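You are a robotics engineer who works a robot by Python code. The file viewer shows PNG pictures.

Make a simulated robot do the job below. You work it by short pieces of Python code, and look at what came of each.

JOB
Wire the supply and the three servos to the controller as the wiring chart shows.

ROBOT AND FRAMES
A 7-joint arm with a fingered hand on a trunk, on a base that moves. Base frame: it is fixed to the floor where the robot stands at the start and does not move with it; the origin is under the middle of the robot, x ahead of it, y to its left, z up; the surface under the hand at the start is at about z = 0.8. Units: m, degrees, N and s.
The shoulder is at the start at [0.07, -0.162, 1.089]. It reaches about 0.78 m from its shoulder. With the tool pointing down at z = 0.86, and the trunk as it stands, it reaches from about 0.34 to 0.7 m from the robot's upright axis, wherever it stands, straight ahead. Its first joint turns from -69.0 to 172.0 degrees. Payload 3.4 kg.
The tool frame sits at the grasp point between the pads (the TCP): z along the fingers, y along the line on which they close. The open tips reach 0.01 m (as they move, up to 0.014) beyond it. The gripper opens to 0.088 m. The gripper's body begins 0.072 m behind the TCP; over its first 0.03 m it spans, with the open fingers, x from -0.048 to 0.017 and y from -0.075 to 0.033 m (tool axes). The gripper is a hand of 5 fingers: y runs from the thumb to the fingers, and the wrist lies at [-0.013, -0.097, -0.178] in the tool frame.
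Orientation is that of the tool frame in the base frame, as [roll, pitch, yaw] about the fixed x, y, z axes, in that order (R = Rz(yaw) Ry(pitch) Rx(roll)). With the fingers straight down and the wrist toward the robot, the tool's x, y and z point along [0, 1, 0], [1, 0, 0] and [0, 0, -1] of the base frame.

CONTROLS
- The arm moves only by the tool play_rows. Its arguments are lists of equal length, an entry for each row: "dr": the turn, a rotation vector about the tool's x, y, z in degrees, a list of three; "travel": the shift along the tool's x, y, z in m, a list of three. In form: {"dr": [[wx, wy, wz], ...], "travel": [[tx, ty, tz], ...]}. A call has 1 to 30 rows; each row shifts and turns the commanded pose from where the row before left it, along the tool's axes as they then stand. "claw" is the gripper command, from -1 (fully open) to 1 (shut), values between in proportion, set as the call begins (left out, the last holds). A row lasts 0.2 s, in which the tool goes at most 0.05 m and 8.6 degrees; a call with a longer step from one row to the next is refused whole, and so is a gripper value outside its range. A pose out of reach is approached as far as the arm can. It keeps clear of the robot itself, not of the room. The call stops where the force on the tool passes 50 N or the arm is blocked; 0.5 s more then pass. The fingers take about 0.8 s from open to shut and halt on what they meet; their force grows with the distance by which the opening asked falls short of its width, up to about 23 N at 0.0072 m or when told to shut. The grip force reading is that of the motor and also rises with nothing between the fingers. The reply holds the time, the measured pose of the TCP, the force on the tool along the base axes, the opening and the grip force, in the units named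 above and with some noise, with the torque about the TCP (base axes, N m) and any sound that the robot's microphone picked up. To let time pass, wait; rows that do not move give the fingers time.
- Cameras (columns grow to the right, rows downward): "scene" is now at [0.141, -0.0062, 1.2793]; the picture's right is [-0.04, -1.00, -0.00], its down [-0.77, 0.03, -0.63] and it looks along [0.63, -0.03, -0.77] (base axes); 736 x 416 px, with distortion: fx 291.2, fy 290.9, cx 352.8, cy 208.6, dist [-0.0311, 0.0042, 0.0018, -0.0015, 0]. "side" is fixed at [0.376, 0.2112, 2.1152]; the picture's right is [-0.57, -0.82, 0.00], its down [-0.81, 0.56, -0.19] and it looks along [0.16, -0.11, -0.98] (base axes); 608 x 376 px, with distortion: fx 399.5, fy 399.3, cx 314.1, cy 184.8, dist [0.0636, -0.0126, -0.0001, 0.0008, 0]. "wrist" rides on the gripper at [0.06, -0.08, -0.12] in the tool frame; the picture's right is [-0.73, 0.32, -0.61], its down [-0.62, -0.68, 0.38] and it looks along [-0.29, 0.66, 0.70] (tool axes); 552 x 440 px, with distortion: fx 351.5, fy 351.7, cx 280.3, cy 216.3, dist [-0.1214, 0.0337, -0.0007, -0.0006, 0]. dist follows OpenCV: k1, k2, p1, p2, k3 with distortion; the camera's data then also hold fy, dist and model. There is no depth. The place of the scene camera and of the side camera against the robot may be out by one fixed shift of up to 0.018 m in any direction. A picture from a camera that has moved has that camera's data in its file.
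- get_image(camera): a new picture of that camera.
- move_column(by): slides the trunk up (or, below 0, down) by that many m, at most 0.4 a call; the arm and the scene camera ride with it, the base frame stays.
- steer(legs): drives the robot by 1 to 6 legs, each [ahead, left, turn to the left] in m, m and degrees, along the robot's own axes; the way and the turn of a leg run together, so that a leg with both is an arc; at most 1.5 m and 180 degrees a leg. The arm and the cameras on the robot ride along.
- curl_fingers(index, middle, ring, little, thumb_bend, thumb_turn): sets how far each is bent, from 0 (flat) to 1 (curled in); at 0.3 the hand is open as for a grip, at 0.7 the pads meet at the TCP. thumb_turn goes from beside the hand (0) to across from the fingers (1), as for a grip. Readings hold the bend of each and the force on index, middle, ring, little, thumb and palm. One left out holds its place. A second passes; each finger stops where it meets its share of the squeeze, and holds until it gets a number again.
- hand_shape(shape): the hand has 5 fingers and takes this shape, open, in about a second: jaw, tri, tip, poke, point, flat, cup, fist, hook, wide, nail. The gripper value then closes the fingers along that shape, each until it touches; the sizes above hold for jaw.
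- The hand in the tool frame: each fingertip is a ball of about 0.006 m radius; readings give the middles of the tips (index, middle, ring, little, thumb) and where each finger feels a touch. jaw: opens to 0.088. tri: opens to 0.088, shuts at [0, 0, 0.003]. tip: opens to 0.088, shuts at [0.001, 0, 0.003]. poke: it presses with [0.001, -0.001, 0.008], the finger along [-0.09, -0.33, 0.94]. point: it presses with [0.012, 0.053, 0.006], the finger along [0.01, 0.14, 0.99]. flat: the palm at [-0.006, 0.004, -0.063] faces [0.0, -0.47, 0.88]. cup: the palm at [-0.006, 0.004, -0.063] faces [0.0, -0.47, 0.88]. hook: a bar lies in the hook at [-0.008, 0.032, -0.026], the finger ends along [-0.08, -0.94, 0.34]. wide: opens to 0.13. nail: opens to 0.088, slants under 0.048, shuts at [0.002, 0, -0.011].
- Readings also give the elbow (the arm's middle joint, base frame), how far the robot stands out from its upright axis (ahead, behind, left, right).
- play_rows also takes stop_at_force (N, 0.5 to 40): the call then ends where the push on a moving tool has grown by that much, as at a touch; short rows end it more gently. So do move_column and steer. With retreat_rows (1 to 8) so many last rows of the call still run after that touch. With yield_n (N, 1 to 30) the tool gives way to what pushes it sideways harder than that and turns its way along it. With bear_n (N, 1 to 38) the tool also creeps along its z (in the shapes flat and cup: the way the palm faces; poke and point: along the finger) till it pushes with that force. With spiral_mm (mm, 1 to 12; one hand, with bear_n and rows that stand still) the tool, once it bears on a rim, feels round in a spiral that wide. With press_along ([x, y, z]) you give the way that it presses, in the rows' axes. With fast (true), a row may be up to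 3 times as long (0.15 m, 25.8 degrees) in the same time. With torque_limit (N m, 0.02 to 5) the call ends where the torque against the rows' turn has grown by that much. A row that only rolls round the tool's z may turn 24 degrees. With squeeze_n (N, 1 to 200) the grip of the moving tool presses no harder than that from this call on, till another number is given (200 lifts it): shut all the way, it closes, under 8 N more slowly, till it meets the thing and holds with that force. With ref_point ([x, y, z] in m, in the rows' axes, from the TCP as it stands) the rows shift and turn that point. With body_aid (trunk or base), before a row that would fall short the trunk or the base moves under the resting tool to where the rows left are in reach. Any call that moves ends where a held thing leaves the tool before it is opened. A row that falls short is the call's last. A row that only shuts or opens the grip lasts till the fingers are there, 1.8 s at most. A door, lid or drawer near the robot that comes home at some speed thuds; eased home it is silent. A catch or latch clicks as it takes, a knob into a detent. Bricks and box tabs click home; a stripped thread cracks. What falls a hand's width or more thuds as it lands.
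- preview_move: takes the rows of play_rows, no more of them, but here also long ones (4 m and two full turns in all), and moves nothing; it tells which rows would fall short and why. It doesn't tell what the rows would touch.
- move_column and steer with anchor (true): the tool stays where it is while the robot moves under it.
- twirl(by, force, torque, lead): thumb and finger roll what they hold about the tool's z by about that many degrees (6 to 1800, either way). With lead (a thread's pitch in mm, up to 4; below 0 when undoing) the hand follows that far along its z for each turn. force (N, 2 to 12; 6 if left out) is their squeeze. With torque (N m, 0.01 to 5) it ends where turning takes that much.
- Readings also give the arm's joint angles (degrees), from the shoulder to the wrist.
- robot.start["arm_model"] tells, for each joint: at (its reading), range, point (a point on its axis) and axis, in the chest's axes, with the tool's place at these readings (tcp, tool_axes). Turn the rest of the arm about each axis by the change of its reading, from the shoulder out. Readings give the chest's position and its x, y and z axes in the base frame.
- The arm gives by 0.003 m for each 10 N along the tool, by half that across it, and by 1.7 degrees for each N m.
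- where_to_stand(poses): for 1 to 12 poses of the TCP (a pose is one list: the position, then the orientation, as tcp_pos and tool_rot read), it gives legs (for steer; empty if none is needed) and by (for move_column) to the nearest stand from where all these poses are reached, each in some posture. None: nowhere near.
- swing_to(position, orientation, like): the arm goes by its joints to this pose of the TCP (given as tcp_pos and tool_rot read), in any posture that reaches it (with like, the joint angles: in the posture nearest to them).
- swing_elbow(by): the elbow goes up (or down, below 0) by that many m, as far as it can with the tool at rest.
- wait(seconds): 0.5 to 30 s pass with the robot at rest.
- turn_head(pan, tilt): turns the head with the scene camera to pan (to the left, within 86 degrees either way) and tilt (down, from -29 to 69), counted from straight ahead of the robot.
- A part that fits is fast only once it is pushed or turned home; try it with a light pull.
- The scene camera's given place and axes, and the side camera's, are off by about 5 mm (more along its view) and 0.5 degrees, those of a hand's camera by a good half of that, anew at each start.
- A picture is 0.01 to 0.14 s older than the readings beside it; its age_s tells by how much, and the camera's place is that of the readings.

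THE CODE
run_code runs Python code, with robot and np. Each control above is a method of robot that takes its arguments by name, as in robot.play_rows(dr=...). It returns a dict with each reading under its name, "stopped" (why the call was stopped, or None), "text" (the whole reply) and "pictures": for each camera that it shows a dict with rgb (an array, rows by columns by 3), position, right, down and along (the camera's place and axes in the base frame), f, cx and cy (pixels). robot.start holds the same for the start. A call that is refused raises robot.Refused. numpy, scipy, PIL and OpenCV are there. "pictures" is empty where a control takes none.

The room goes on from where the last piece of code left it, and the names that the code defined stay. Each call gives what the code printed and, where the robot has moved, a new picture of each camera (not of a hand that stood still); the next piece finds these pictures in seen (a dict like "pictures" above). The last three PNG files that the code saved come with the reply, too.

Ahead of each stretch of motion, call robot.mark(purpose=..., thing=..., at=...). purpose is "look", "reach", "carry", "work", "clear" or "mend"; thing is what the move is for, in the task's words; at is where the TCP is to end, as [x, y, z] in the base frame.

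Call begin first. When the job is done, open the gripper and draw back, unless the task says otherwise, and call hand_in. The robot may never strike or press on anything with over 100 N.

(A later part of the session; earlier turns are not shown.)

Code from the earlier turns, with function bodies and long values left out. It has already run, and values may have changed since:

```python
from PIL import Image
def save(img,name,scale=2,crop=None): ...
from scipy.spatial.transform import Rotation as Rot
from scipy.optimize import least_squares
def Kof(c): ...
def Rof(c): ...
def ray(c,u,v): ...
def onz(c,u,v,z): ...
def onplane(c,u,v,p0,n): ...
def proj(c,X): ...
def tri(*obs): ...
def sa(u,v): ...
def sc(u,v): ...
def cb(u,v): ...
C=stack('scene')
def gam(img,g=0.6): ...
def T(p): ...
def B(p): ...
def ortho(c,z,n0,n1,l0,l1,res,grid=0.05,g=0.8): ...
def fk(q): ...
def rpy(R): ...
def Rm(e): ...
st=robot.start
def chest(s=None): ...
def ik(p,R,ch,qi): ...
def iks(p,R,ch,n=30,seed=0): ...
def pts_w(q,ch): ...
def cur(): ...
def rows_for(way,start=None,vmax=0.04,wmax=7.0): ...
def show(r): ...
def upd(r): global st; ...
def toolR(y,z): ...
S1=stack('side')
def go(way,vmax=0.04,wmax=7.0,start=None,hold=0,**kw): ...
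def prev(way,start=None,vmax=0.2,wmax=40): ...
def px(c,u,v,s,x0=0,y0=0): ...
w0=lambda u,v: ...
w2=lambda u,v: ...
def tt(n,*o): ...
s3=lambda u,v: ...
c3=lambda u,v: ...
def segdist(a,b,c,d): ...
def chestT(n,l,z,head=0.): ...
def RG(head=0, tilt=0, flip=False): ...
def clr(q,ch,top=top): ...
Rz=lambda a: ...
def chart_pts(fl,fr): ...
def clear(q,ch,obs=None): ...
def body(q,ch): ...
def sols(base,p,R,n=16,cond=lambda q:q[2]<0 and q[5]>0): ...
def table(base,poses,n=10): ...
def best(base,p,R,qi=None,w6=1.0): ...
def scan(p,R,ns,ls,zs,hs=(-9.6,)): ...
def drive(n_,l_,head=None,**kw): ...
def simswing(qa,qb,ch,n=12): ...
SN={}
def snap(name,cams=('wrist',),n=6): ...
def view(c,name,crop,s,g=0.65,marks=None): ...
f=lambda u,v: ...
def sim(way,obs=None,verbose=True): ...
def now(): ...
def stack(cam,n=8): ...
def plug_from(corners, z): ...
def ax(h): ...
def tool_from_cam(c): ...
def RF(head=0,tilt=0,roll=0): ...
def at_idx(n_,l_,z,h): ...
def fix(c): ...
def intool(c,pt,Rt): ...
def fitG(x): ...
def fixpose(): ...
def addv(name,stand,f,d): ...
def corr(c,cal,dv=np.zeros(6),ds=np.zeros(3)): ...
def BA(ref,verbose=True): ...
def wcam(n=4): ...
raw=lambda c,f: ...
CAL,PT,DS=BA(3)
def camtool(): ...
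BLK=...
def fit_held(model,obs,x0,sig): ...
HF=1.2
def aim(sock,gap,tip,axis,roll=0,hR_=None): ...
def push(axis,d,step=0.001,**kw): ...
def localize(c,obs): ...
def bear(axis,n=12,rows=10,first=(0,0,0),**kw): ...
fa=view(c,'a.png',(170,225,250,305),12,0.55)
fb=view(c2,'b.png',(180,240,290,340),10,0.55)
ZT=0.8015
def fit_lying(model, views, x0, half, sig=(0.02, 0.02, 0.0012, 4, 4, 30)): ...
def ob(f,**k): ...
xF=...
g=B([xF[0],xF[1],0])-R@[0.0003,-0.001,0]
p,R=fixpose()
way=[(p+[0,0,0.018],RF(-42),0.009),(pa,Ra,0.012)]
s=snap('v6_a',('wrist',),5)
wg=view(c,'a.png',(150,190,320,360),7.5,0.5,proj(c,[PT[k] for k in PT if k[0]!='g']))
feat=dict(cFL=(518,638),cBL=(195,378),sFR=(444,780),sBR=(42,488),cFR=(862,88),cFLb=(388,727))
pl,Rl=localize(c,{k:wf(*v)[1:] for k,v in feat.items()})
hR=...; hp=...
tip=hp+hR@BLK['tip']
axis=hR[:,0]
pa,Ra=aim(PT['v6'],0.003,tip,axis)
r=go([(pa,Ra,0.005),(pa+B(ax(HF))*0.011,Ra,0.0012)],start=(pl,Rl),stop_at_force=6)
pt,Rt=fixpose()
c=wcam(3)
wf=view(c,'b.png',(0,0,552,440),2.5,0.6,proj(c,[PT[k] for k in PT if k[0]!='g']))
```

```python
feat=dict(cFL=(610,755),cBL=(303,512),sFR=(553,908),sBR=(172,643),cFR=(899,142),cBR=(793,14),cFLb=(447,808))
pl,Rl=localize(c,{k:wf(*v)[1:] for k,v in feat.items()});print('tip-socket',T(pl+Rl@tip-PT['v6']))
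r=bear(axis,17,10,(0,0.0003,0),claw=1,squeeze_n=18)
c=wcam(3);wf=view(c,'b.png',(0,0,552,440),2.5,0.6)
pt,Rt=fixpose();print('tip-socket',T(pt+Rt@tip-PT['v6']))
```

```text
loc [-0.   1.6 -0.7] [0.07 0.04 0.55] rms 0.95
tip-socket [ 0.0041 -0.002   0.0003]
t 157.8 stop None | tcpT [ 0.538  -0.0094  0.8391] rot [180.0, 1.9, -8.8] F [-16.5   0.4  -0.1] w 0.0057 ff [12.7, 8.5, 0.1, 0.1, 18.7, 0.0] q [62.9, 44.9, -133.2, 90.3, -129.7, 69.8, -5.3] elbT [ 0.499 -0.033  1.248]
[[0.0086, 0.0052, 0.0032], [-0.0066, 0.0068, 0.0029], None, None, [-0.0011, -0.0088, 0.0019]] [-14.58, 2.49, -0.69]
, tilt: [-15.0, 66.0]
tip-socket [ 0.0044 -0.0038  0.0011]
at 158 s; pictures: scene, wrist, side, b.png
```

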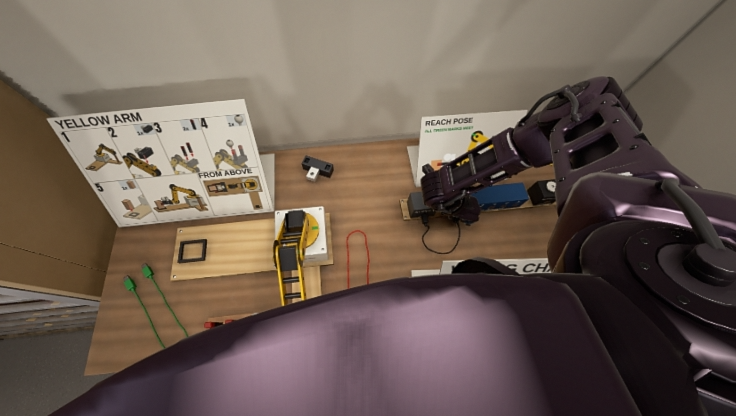

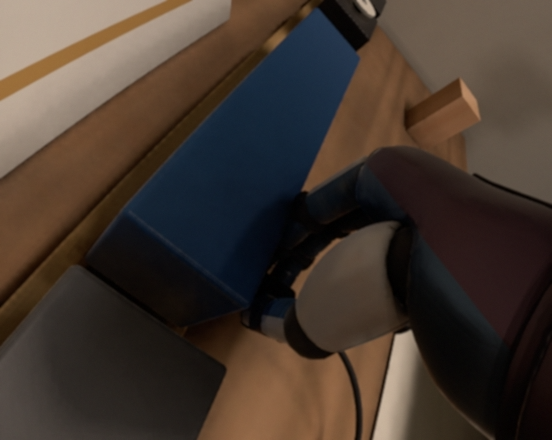

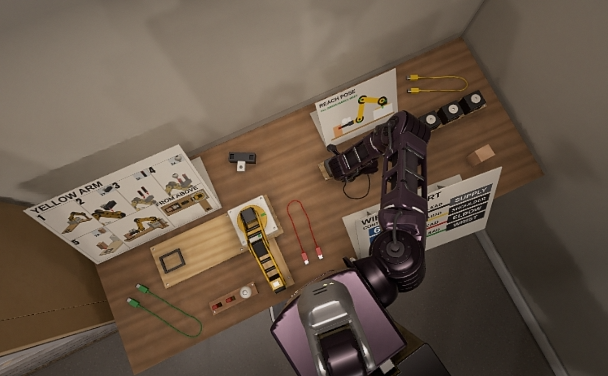

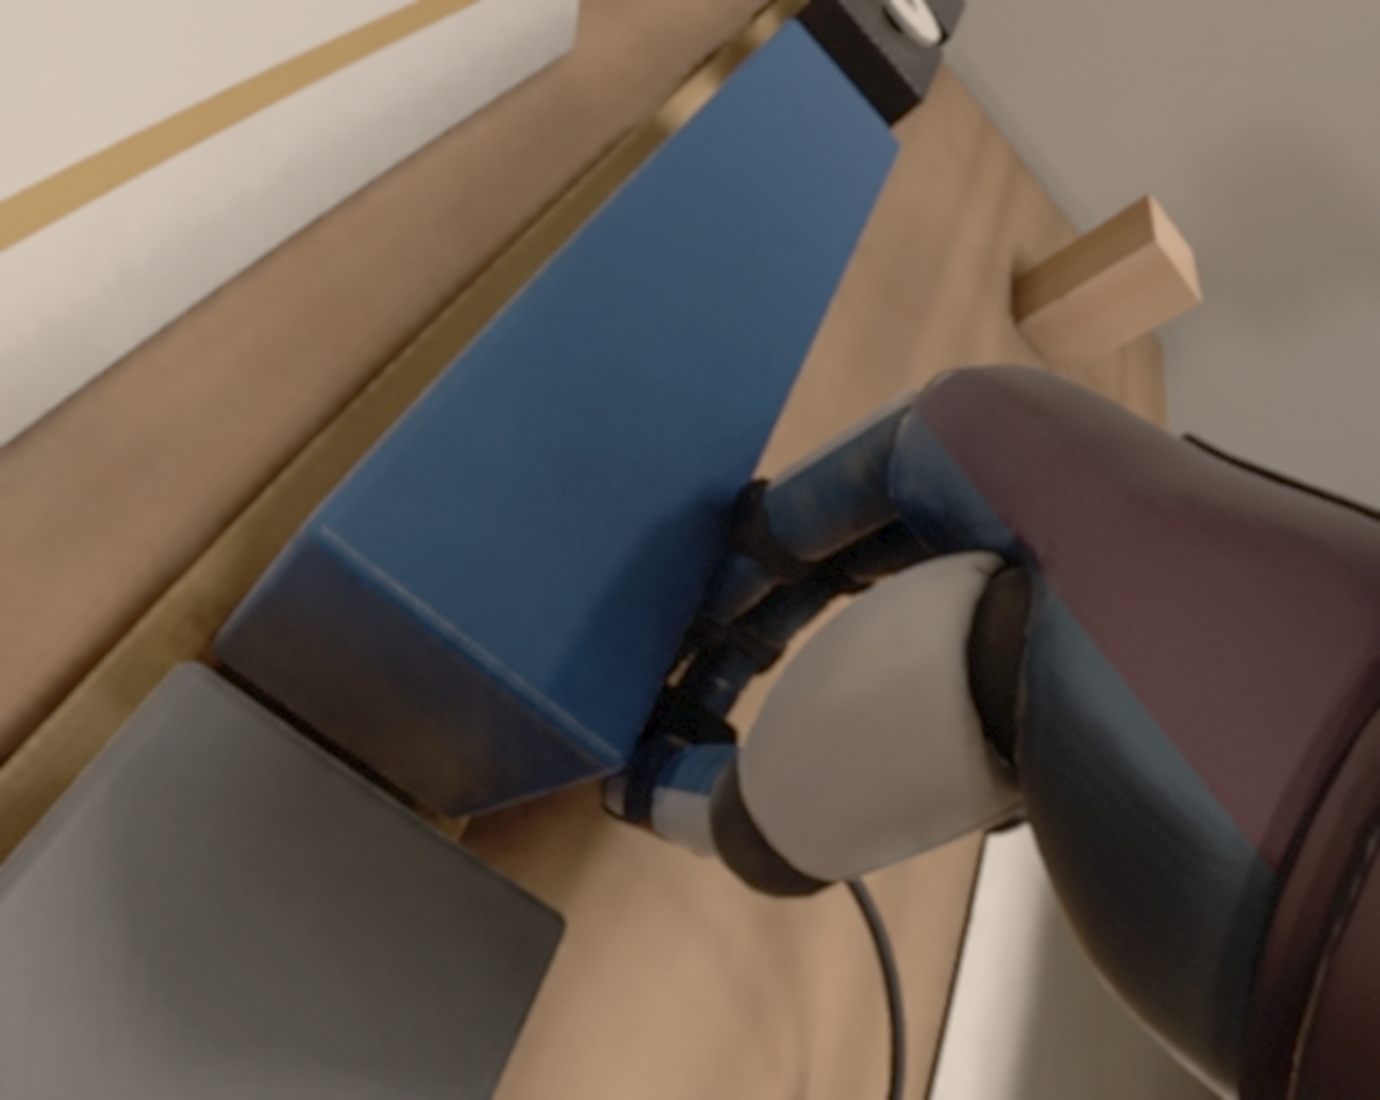

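```python
feat=dict(cFL=(621,768),cBL=(314,527),sFR=(565,924),sBR=(186,662),cFR=(900,148),cBR=(795,21),cFLb=(455,818))
pl,Rl=localize(c,{k:wf(*v)[1:] for k,v in feat.items()});print('tip-socket',T(pl+Rl@tip-PT['v6']),T(Rl@axis),st['wrist_torque'])
r=robot.play_rows(dr=[[0,0,0]]*10,travel=[[0,-0.0005,0]]*3+[[0,0,0]]*7,bear_n=19,press_along=axis.tolist());upd(r);print(r.get('touch'),r.get('mean force'),r['text'].split('head pan')[1])
c=wcam(3);wf=view(c,'b.png',(0,0,552,440),2.5,0.6)
pt,Rt=fixpose();print('tip-socket',T(pt+Rt@tip-PT['v6']))
```

```text
loc [ 0.8  1.9 -0.7] [-0.08 -0.    0.57] rms 0.97
tip-socket [ 0.0061 -0.0027  0.0003] [ 0.9998  0.0221 -0.0021] [-0.03, -0.05, -0.06]
t 160.0 stop None | tcpT [ 0.5424 -0.0077  0.8386] rot [179.9, 1.5, -9.2] F [-18.2   0.4  -0.5] w 0.0067 ff [23.6, 9.0, 0.0, 0.0, 18.1, 0.0] q [62.9, 44.4, -132.8, 89.4, -129.2, 69.8, -5.7] elbT [ 0.502 -0.031  1.246]
[[0.0038, 0.0062, 0.0031], [-0.006, 0.0051, 0.0031], None, None, [-0.001, -0.0095, 0.0015]] [-16.57, 4.57, -0.16] , tilt: [-15.0, 66.0]
heard: snap
tip-socket [ 0.0089 -0.002   0.0012]
at 160 s; pictures: scene, wrist, side, b.png
```

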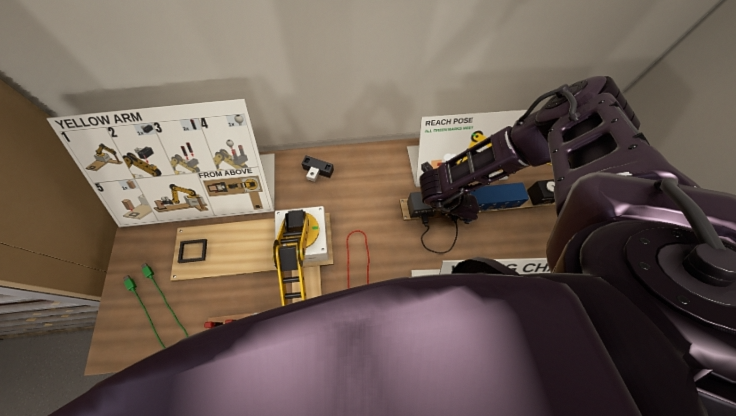

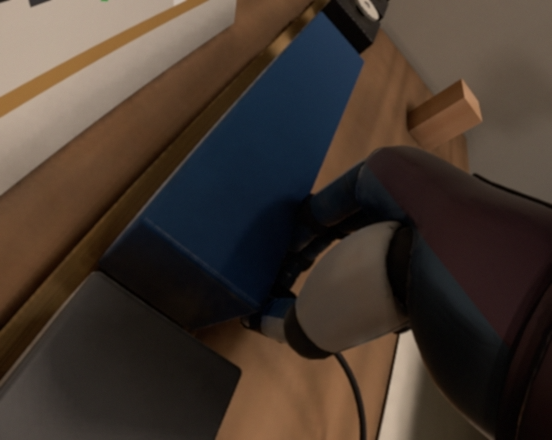

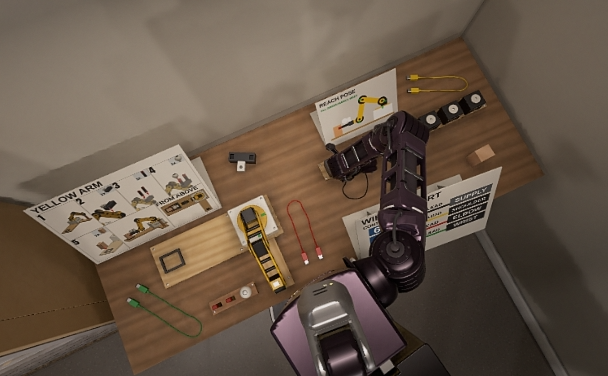

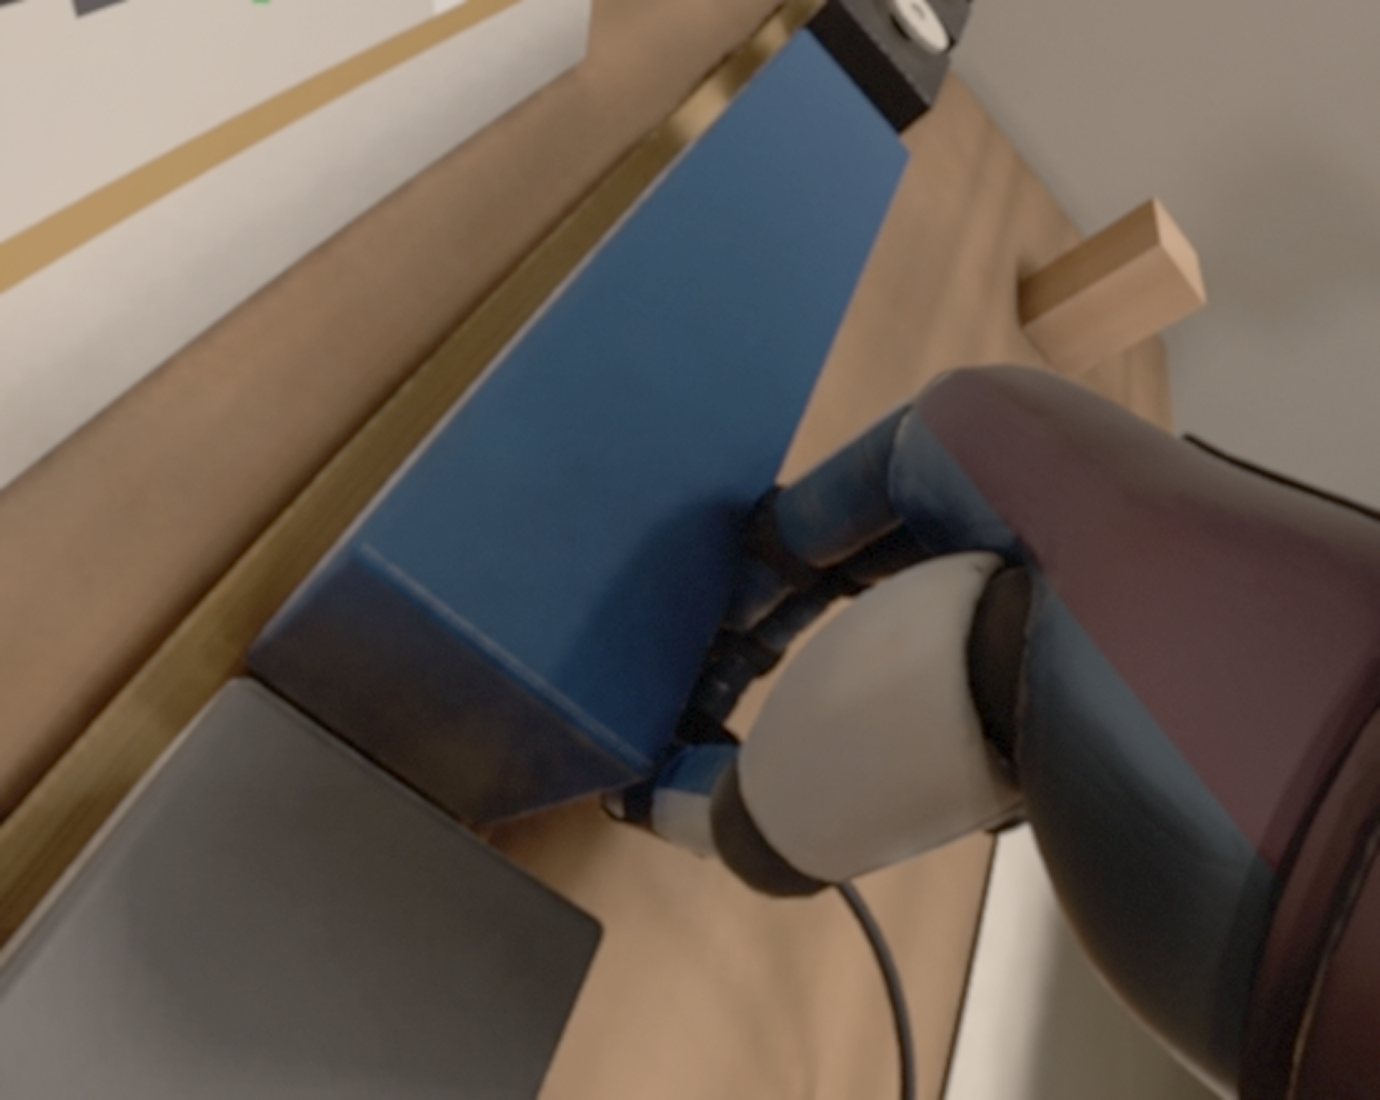

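```python
robot.mark(purpose="clear",thing="black lead",at=B([0.51,-0.02,0.9]).tolist())
r=upd(robot.play_rows(dr=[[0,0,0]]*3,travel=[[-0.003,0,0],[-0.003,0,0],[-0.001,0,0]],claw=0.25))
p,R=cur()
way=[(p+B([-0.008,0,0.03]),R,0.015),(B([0.475,-0.03,0.92]),RF(-5,5),0.025)]
sim(way,verbose=False)
r=go(way);now()
s=snap('blk_done',('wrist','scene'),4)
view(s['wrist'],'a.png',(0,100,340,440),4,0.6)
view(C,'b.png',(200,245,270,295),16,0.8)
view(SN['blk_v1']['wrist'],'c.png',(205,20,305,110),11,0.7)
```

```text
t 161.1 stop None | tcpT [ 0.5426 -0.0016  0.8384] rot [179.9, 1.2, -8.7] F [-10.6  11.3   0.3] w 0.0326 ff [15.0, 0.1, 0.0, 0.0, 0.0, 0.1] q [62.6, 44.2, -132.7, 90.3, -130.0, 70.2, -4.6] elbT [ 0.498 -0.032  1.246]
  worst ('fore2', 0.046) wall 0.404
t 163.2 stop None | tcpT [ 0.4772 -0.0332  0.921 ] rot [-179.9, -4.5, -14.6] F [-0.3  0.7  0.2] w 0.0331 ff [0.1, 0.0, 0.0, 0.0, 0.1, 0.0] q [73.7, 60.6, -141.8, 119.4, -140.6, 80.9, 12.2] elbT [ 0.465 -0.097  1.304]
  now ('hand', 0.05, 'wall', 0.401)
at 163 s; pictures: scene, wrist, side, a.png, b.png, c.png
```

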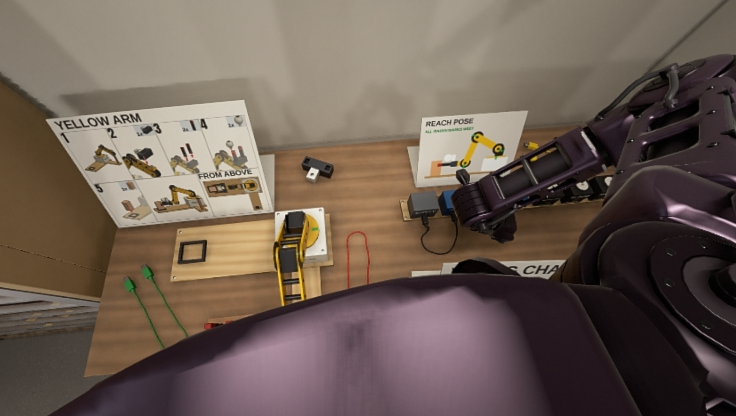

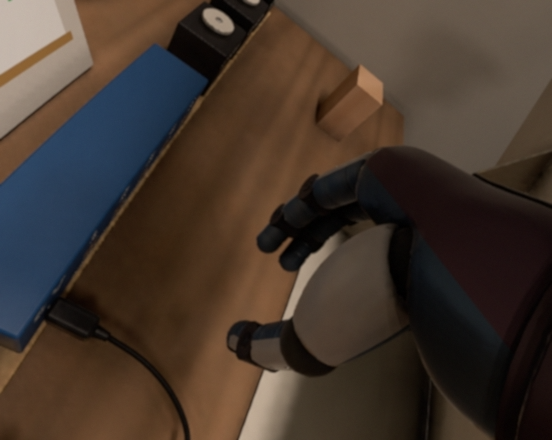

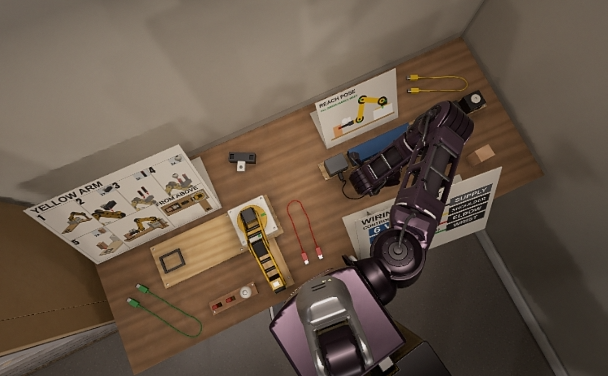

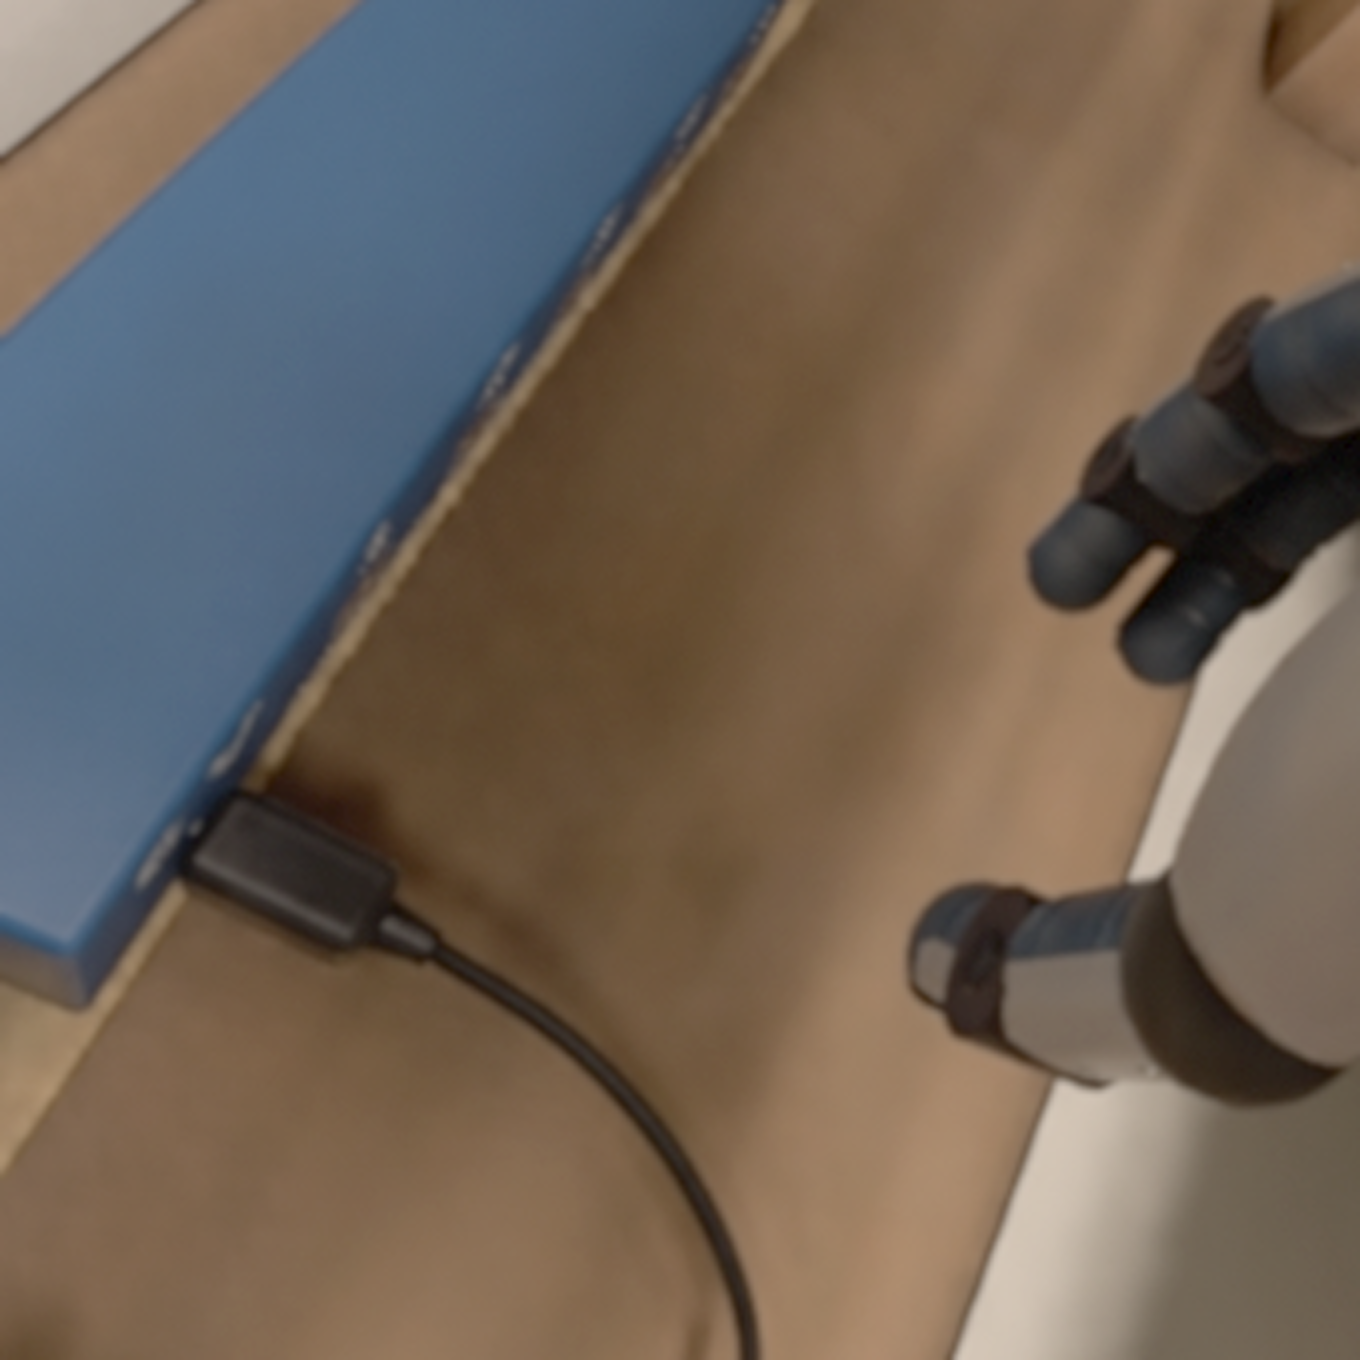

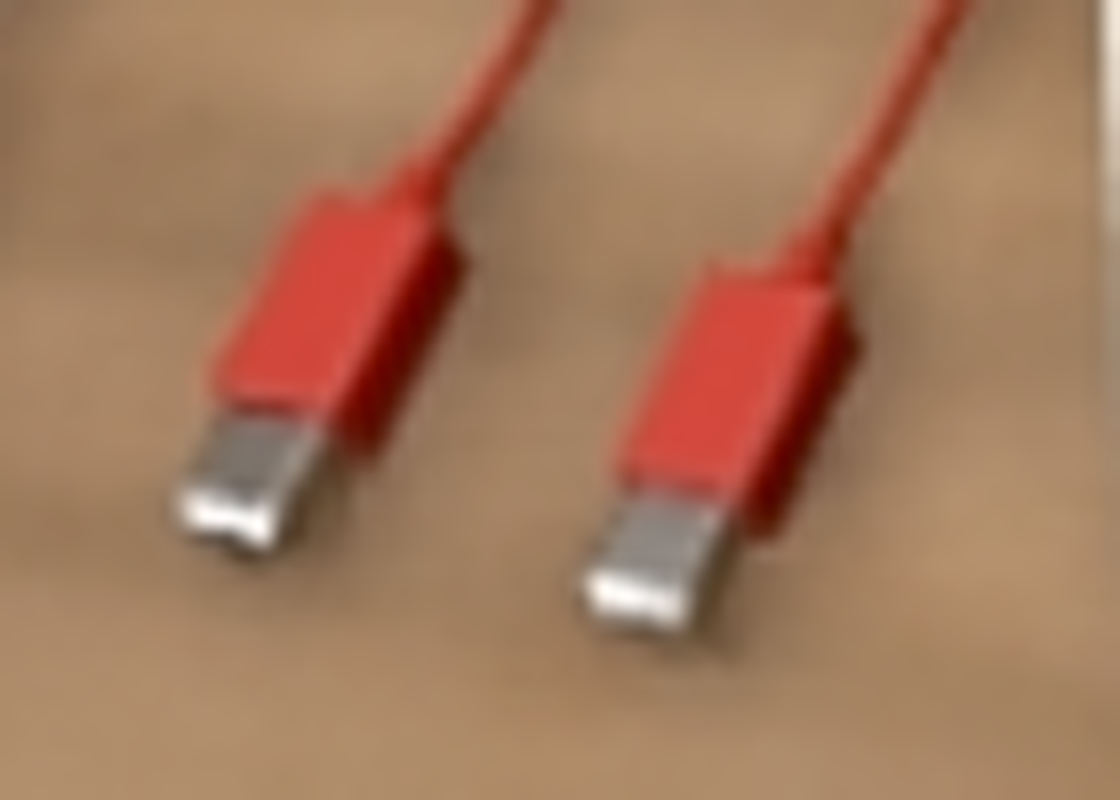

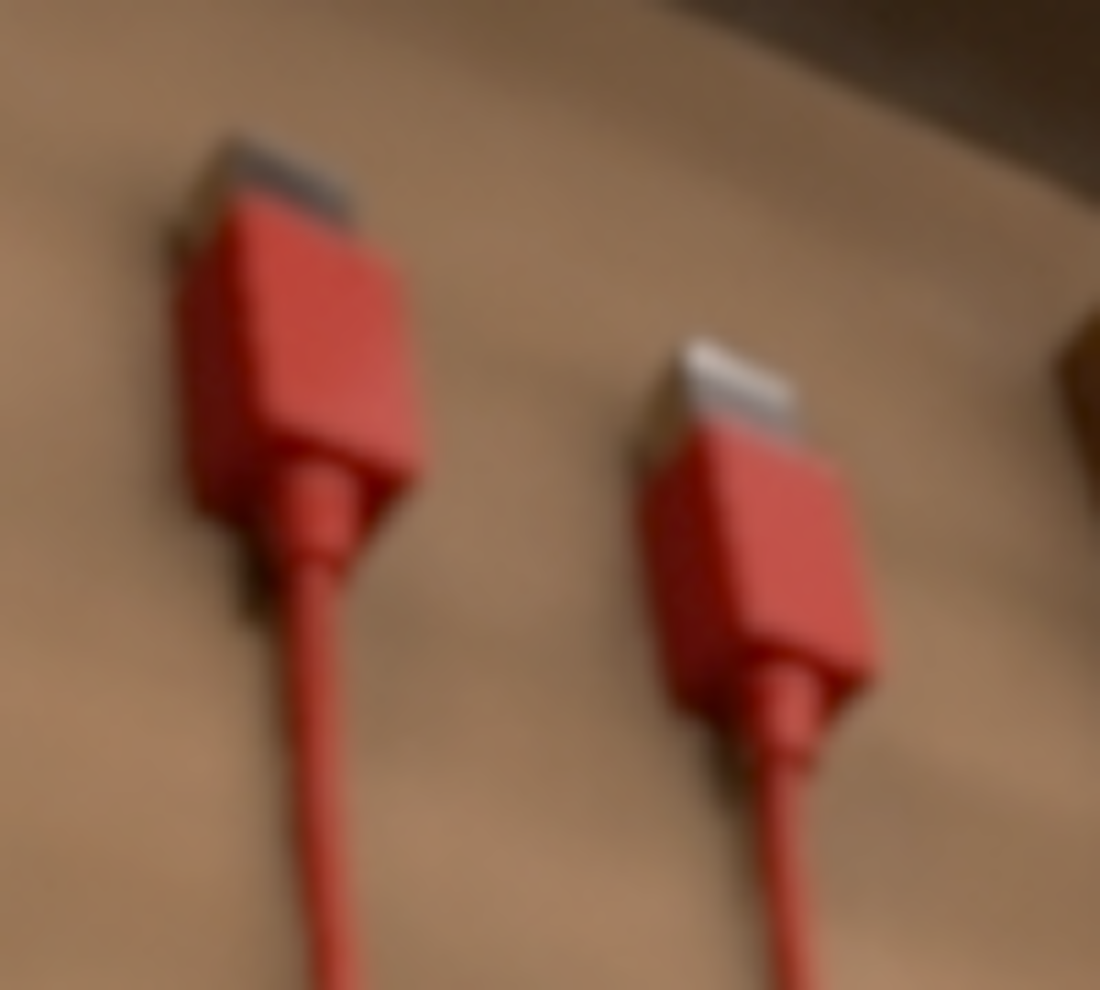

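```python
def simfrom(q,ch,way,obs=None):
    q=np.array(q,float);a,b,_=fk(q);p,R=ch[1]@a+ch[0],ch[1]@b
    for w in way:
        p1,R1=np.array(w[0]),w[1];rv=Rot.from_matrix(R.T@R1).as_rotvec();worst=('',9);ww=9;em=0
        n=int(max(1,np.linalg.norm(p1-p)/0.03,np.degrees(np.linalg.norm(rv))/8))
        for i in range(1,n+1):
            q,e=ik(p+(p1-p)*i/n,R@Rot.from_rotvec(rv*i/n).as_matrix(),ch,q);c=clear(q,ch,obs);em=max(em,e)
            if c[1]<worst[1]: worst=c[:2]
            ww=min(ww,c[3])
        p,R=p1,R1;print('  ',T(p).round(3),q.round(0),T(pts_w(q,ch)[3]).round(2),worst,'wall',ww,'ERR %.2f'%em if em>0.1 else '')
    return q
cy=fix(S1);Image.fromarray(ortho(cy,0.813,0.62,0.82,-0.52,-0.22,0.0003,0.02,0.7)).save('a.png')
q=np.array(st['joint angles']);chA=chestT(0.17,0.07,1.36,0)
q=simfrom(q,chA,[(B([0.69,-0.29,0.95]),RF(45,0)),(B([0.714,-0.295,0.85]),RF(65)),(B([0.714,-0.295,0.81]),RF(65)),(B([0.69,-0.33,1.0]),RF(65,10)),(B([0.66,-0.36,1.31]),RF(65,25,-20)),(B([0.52,-0.37,1.31]),RF(70,20,-10)),(B([0.51,-0.37,1.19]),RF(70,15)),(B([0.51,-0.30,1.17]),RF(70,15))])
chB=chestT(0.16,0.19,1.36,0)
q=simfrom(q,chB,[(B([0.52,-0.13,1.06]),RF(35,5,10)),(B([0.52,-0.10,0.95]),RF(10,0,5)),(B([0.52,-0.108,0.84]),RF(1))])
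```

```text
[ 0.69 -0.29  0.95] [  92.   59. -147.   90. -144.   46.  -52.] [ 0.48 -0.3   1.34] ('fore2', 0.083) wall 0.191 
   [ 0.714 -0.295  0.85 ] [  65.   50. -135.   60. -164.   21.  -49.] [ 0.49 -0.27  1.25] ('up', 0.172) wall 0.211 
   [ 0.714 -0.295  0.81 ] [  54.   44. -126.   45. -164.   15.  -51.] [ 0.48 -0.24  1.21] ('up', 0.134) wall 0.213 
   [ 0.69 -0.33  1.  ] [  90.   81. -131.   89. -140.   23.  -91.] [ 0.39 -0.36  1.34] ('up', 0.153) wall 0.136 
   [ 0.66 -0.36  1.31] [ 111.  109.  -91.  112. -113.   55. -125.] [ 0.25 -0.38  1.33] ('fore2', 0.209) wall 0.11 
   [ 0.52 -0.37  1.31] [ 112.  126.  -76.  118.  -89.   74. -151.] [ 0.16 -0.36  1.31] ('up', 0.232) wall 0.109 
   [ 0.51 -0.37  1.19] [ 110.  130.  -96.  118.  -96.   65. -157.] [ 0.15 -0.36  1.3 ] ('thumb', 0.193) wall 0.116 
   [ 0.51 -0.3   1.17] [ 111.  131. -103.  134. -108.   63. -140.] [ 0.14 -0.35  1.29] ('thumb', 0.168) wall 0.132 
   [ 0.52 -0.13  1.06] [ 119.  104. -142.  136. -140.   81.  -71.] [ 0.27 -0.26  1.31] ('hand', 0.126) wall 0.238 
   [ 0.52 -0.1   0.95] [  86.   64. -141.  121. -137.   77.  -12.] [ 0.45 -0.2   1.33] ('hand', 0.099) wall 0.246 
   [ 0.52  -0.108  0.84 ] [  65.   47. -137.   95. -133.   69.   -1.] [ 0.48 -0.13  1.25] ('fore2', 0.093) wall 0.324
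at 163 s; pictures: a.png
```

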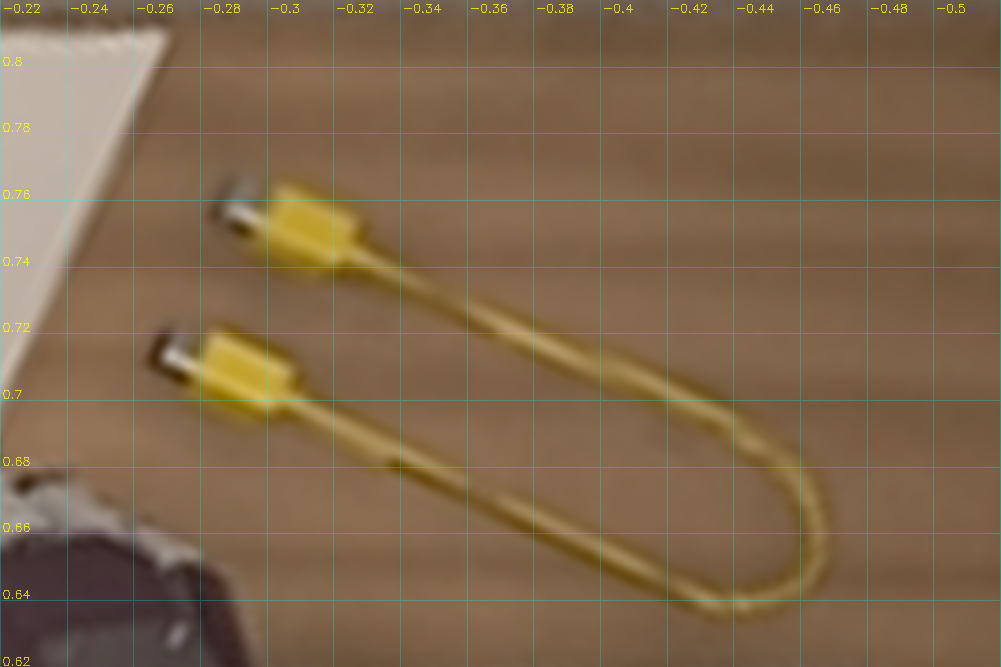

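```python
for l_ in (0.0,-0.05):
    print(l_);chA=chestT(0.17,l_,1.35,0)
    q=simfrom(st['joint angles'],chA,[(B([0.69,-0.29,0.95]),RF(45,0)),(B([0.709,-0.294,0.85]),RF(63)),(B([0.709,-0.294,0.81]),RF(63)),(B([0.69,-0.33,1.0]),RF(63,10)),(B([0.66,-0.36,1.29]),RF(63,20,-20))])
    chB=chestT(0.16,0.17,1.35,0)
    q=simfrom(q,chB,[(B([0.52,-0.37,1.29]),RF(65,15,-10)),(B([0.51,-0.37,1.17]),RF(65,15)),(B([0.51,-0.26,1.13]),RF(65,10)),(B([0.52,-0.14,1.03]),RF(35,5,10)),(B([0.52,-0.10,0.93]),RF(10,0,5)),(B([0.52,-0.108,0.84]),RF(1))])
```

```text
0.0
   [ 0.69 -0.29  0.95] [  94.   52. -147.   97. -142.   55.  -45.] [ 0.51 -0.34  1.34] ('fore2', 0.086) wall 0.127 
   [ 0.709 -0.294  0.85 ] [  74.   44. -144.   74. -160.   34.  -42.] [ 0.51 -0.31  1.26] ('up', 0.185) wall 0.168 
   [ 0.709 -0.294  0.81 ] [  65.   40. -142.   62. -162.   30.  -39.] [ 0.51 -0.29  1.23] ('up', 0.16) wall 0.21 
   [ 0.69 -0.33  1.  ] [ 103.   74. -145.  102. -152.   35.  -69.] [ 0.41 -0.42  1.35] ('up', 0.178) wall 0.082 
   [ 0.66 -0.36  1.29] [ 131.  105. -109.  126. -128.   71. -109.] [ 0.28 -0.45  1.31] ('up', 0.213) wall 0.047 
   [ 0.52 -0.37  1.29] [ 125.  120.  -83.   98.  -99.   81. -166.] [ 0.2  -0.27  1.28] ('up', 0.183) wall 0.127 
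   [ 0.51 -0.37  1.17] [ 123.  125. -100.   94.  -97.   70. -172.] [ 0.18 -0.26  1.26] ('thumb', 0.18) wall 0.123 
   [ 0.51 -0.26  1.13] [ 122.  131. -111.  123. -116.   68. -147.] [ 0.15 -0.25  1.24] ('thumb', 0.145) wall 0.162 
   [ 0.52 -0.14  1.03] [ 116.   98. -147.  135. -144.   77.  -63.] [ 0.29 -0.28  1.32] ('hand', 0.115) wall 0.218 
   [ 0.52 -0.1   0.93] [  83.   59. -140.  120. -136.   78.   -9.] [ 0.47 -0.2   1.31] ('hand', 0.096) wall 0.237 
   [ 0.52  -0.108  0.84 ] [  67.   46. -136.   98. -132.   73.    0.] [ 0.49 -0.15  1.24] ('fore2', 0.09) wall 0.317 
-0.05
   [ 0.69 -0.29  0.95] [  92.   46. -144.   99. -139.   61.  -41.] [ 0.53 -0.36  1.34] ('fore2', 0.089) wall 0.081 
   [ 0.709 -0.294  0.85 ] [  75.   39. -144.   77. -157.   41.  -41.] [ 0.53 -0.34  1.26] ('up', 0.188) wall 0.144 
   [ 0.709 -0.294  0.81 ] [  67.   35. -142.   66. -158.   36.  -39.] [ 0.52 -0.32  1.23] ('up', 0.166) wall 0.183 
   [ 0.69 -0.33  1.  ] [ 103.   67. -147.  107. -155.   42.  -58.] [ 0.45 -0.45  1.36] ('up', 0.183) wall 0.052 
   [ 0.66 -0.36  1.29] [ 139.  100. -119.  133. -132.   77.  -98.] [ 0.31 -0.5   1.32] ('up', 0.222) wall -0.002 
   [ 0.52 -0.37  1.29] [ 125.  120.  -83.   98.  -99.   81. -166.] [ 0.2  -0.27  1.28] ('up', 0.163) wall 0.127 
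   [ 0.51 -0.37  1.17] [ 123.  125. -100.   94.  -97.   70. -172.] [ 0.18 -0.26  1.26] ('thumb', 0.18) wall 0.123 
   [ 0.51 -0.26  1.13] [ 122.  131. -111.  123. -116.   68. -147.] [ 0.15 -0.25  1.24] ('thumb', 0.145) wall 0.162 
   [ 0.52 -0.14  1.03] [ 116.   98. -147.  135. -144.   77.  -63.] [ 0.29 -0.28  1.32] ('hand', 0.115) wall 0.218 
   [ 0.52 -0.1   0.93] [  83.   59. -140.  120. -136.   78.   -9.] [ 0.47 -0.2   1.31] ('hand', 0.096) wall 0.237 
   [ 0.52  -0.108  0.84 ] [  67.   46. -136.   98. -132.   73.    0.] [ 0.49 -0.15  1.24] ('fore2', 0.09) wall 0.317
at 163 s; pictures: none, as the robot has not moved
```

```python
robot.mark(purpose="reach",thing="yellow lead",at=B([0.709,-0.294,0.811]).tolist())
way=[(B([0.52,-0.035,0.96]),RF(5,5)),(B([0.63,-0.04,0.98]),RF(30,5))]
sim(way,verbose=False);r=go(way,claw=0.15);now()
r=drive(0.17,0.03);now()
snap('y0',('wrist',),4)
way=[(B([0.70,-0.293,0.91]),RF(55,5)),(B([0.709,-0.294,0.85]),RF(63,5))]
sim(way+[(B([0.709,-0.294,0.811]),RF(63,5))]);prev(way+[(B([0.709,-0.294,0.811]),RF(63,5))])
```

```text
worst ('hand', 0.085) wall 0.391
t 165.4 stop None | tcpT [ 0.6324 -0.0428  0.9812] rot [179.9, -5.2, 20.2] F [-0.1 -0.3 -0.2] w 0.0361 ff [0.0, 0.1, 0.1, 0.1, 0.0, 0.0] q [86.9, 68.5, -133.2, 111.1, -147.8, 70.3, -37.6] elbT [ 0.445 -0.121  1.342]
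  now ('fore2', 0.17, 'wall', 0.377)
t 168.0 stop None | tcpT [ 0.633  -0.2857  0.9814] rot [179.9, -5.1, 20.2] F [-0.6 -0.2 -0.5] w 0.0361 ff [0.1, 0.0, 0.0, 0.0, 0.1, 0.0] q [86.8, 68.4, -133.2, 111.1, -147.9, 70.4, -37.5] elbT [ 0.445 -0.365  1.34 ]
base [0.1722 0.0319 0.    ] 0.2
  now ('fore2', 0.186, 'wall', 0.136)
  sim [ 0.7   -0.293  0.91 ] [  77.   58. -135.   84. -159.   38.  -47.] [ 0.48 -0.33  1.31] ('fore2', 0.201, 'wall', 0.169)
  sim [ 0.709 -0.294  0.85 ] [  48.   56. -101.   66. -164.   29.  -67.] [ 0.45 -0.32  1.23] ('fore', 0.14, 'wall', 0.178)
  sim [ 0.709 -0.294  0.811] [  34.   48.  -78.   53. -164.   24.  -82.] [ 0.43 -0.3   1.18] ('up', 0.089, 'wall', 0.196)
  worst ('up', 0.089) wall 0.143
every row is in reach
fingertips at the last pose, as now bent (base frame): [[0.674, -0.416, 0.808], [0.665, -0.428, 0.808], [0.63, -0.425, 0.856], [0.623, -0.433, 0.86], [0.63, -0.394, 0.808]]
at 168 s; pictures: scene, wrist, side
```

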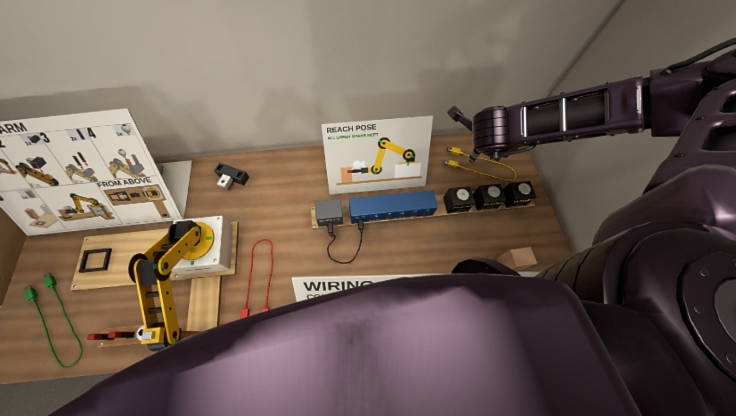

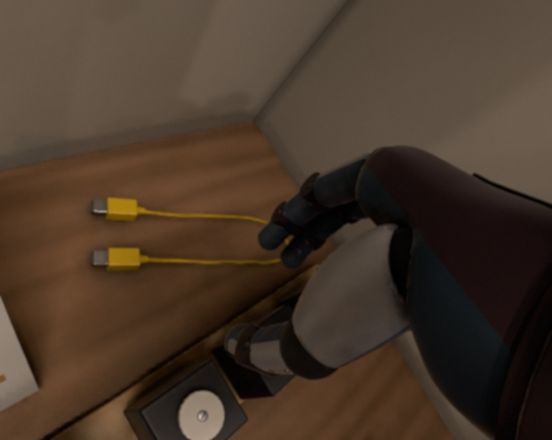

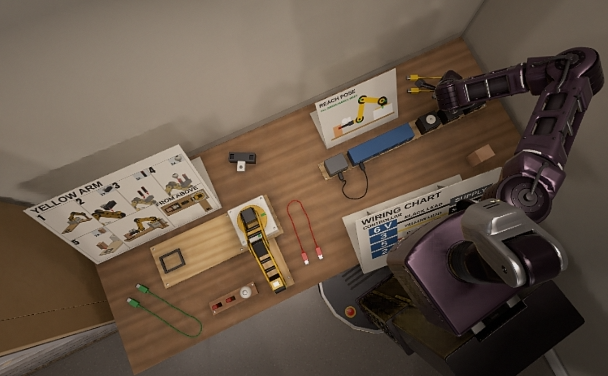

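```python
c0=corr(SN['y0']['wrist'],CAL);ya=view(c0,'a.png',(80,185,170,280),11,0.7)
print(T(onz(c0,124,257,0.8135)),T(onz(c0,100,258,0.81)))
r=go(way,vmax=0.03,hold=1);now()
s=snap('y1',('wrist',),5);c=corr(s['wrist'],CAL);yb=view(c,'b.png',(160,240,290,350),10,0.7)
```

```text
[ 0.7142 -0.2941  0.8135] [ 0.7218 -0.2772  0.81  ]
t 170.6 stop None | tcpT [ 0.7101 -0.2946  0.8533] rot [-180.0, -5.2, 53.2] F [-0.7  0.4  0.2] w 0.0361 ff [0.0, 0.1, 0.1, 0.0, 0.1, 0.0] q [48.5, 55.6, -100.5, 67.0, -163.5, 29.3, -67.4] elbT [ 0.449 -0.322  1.232]
  now ('fore', 0.143, 'wall', 0.176)
at 171 s; pictures: scene, wrist, side, a.png, b.png
```

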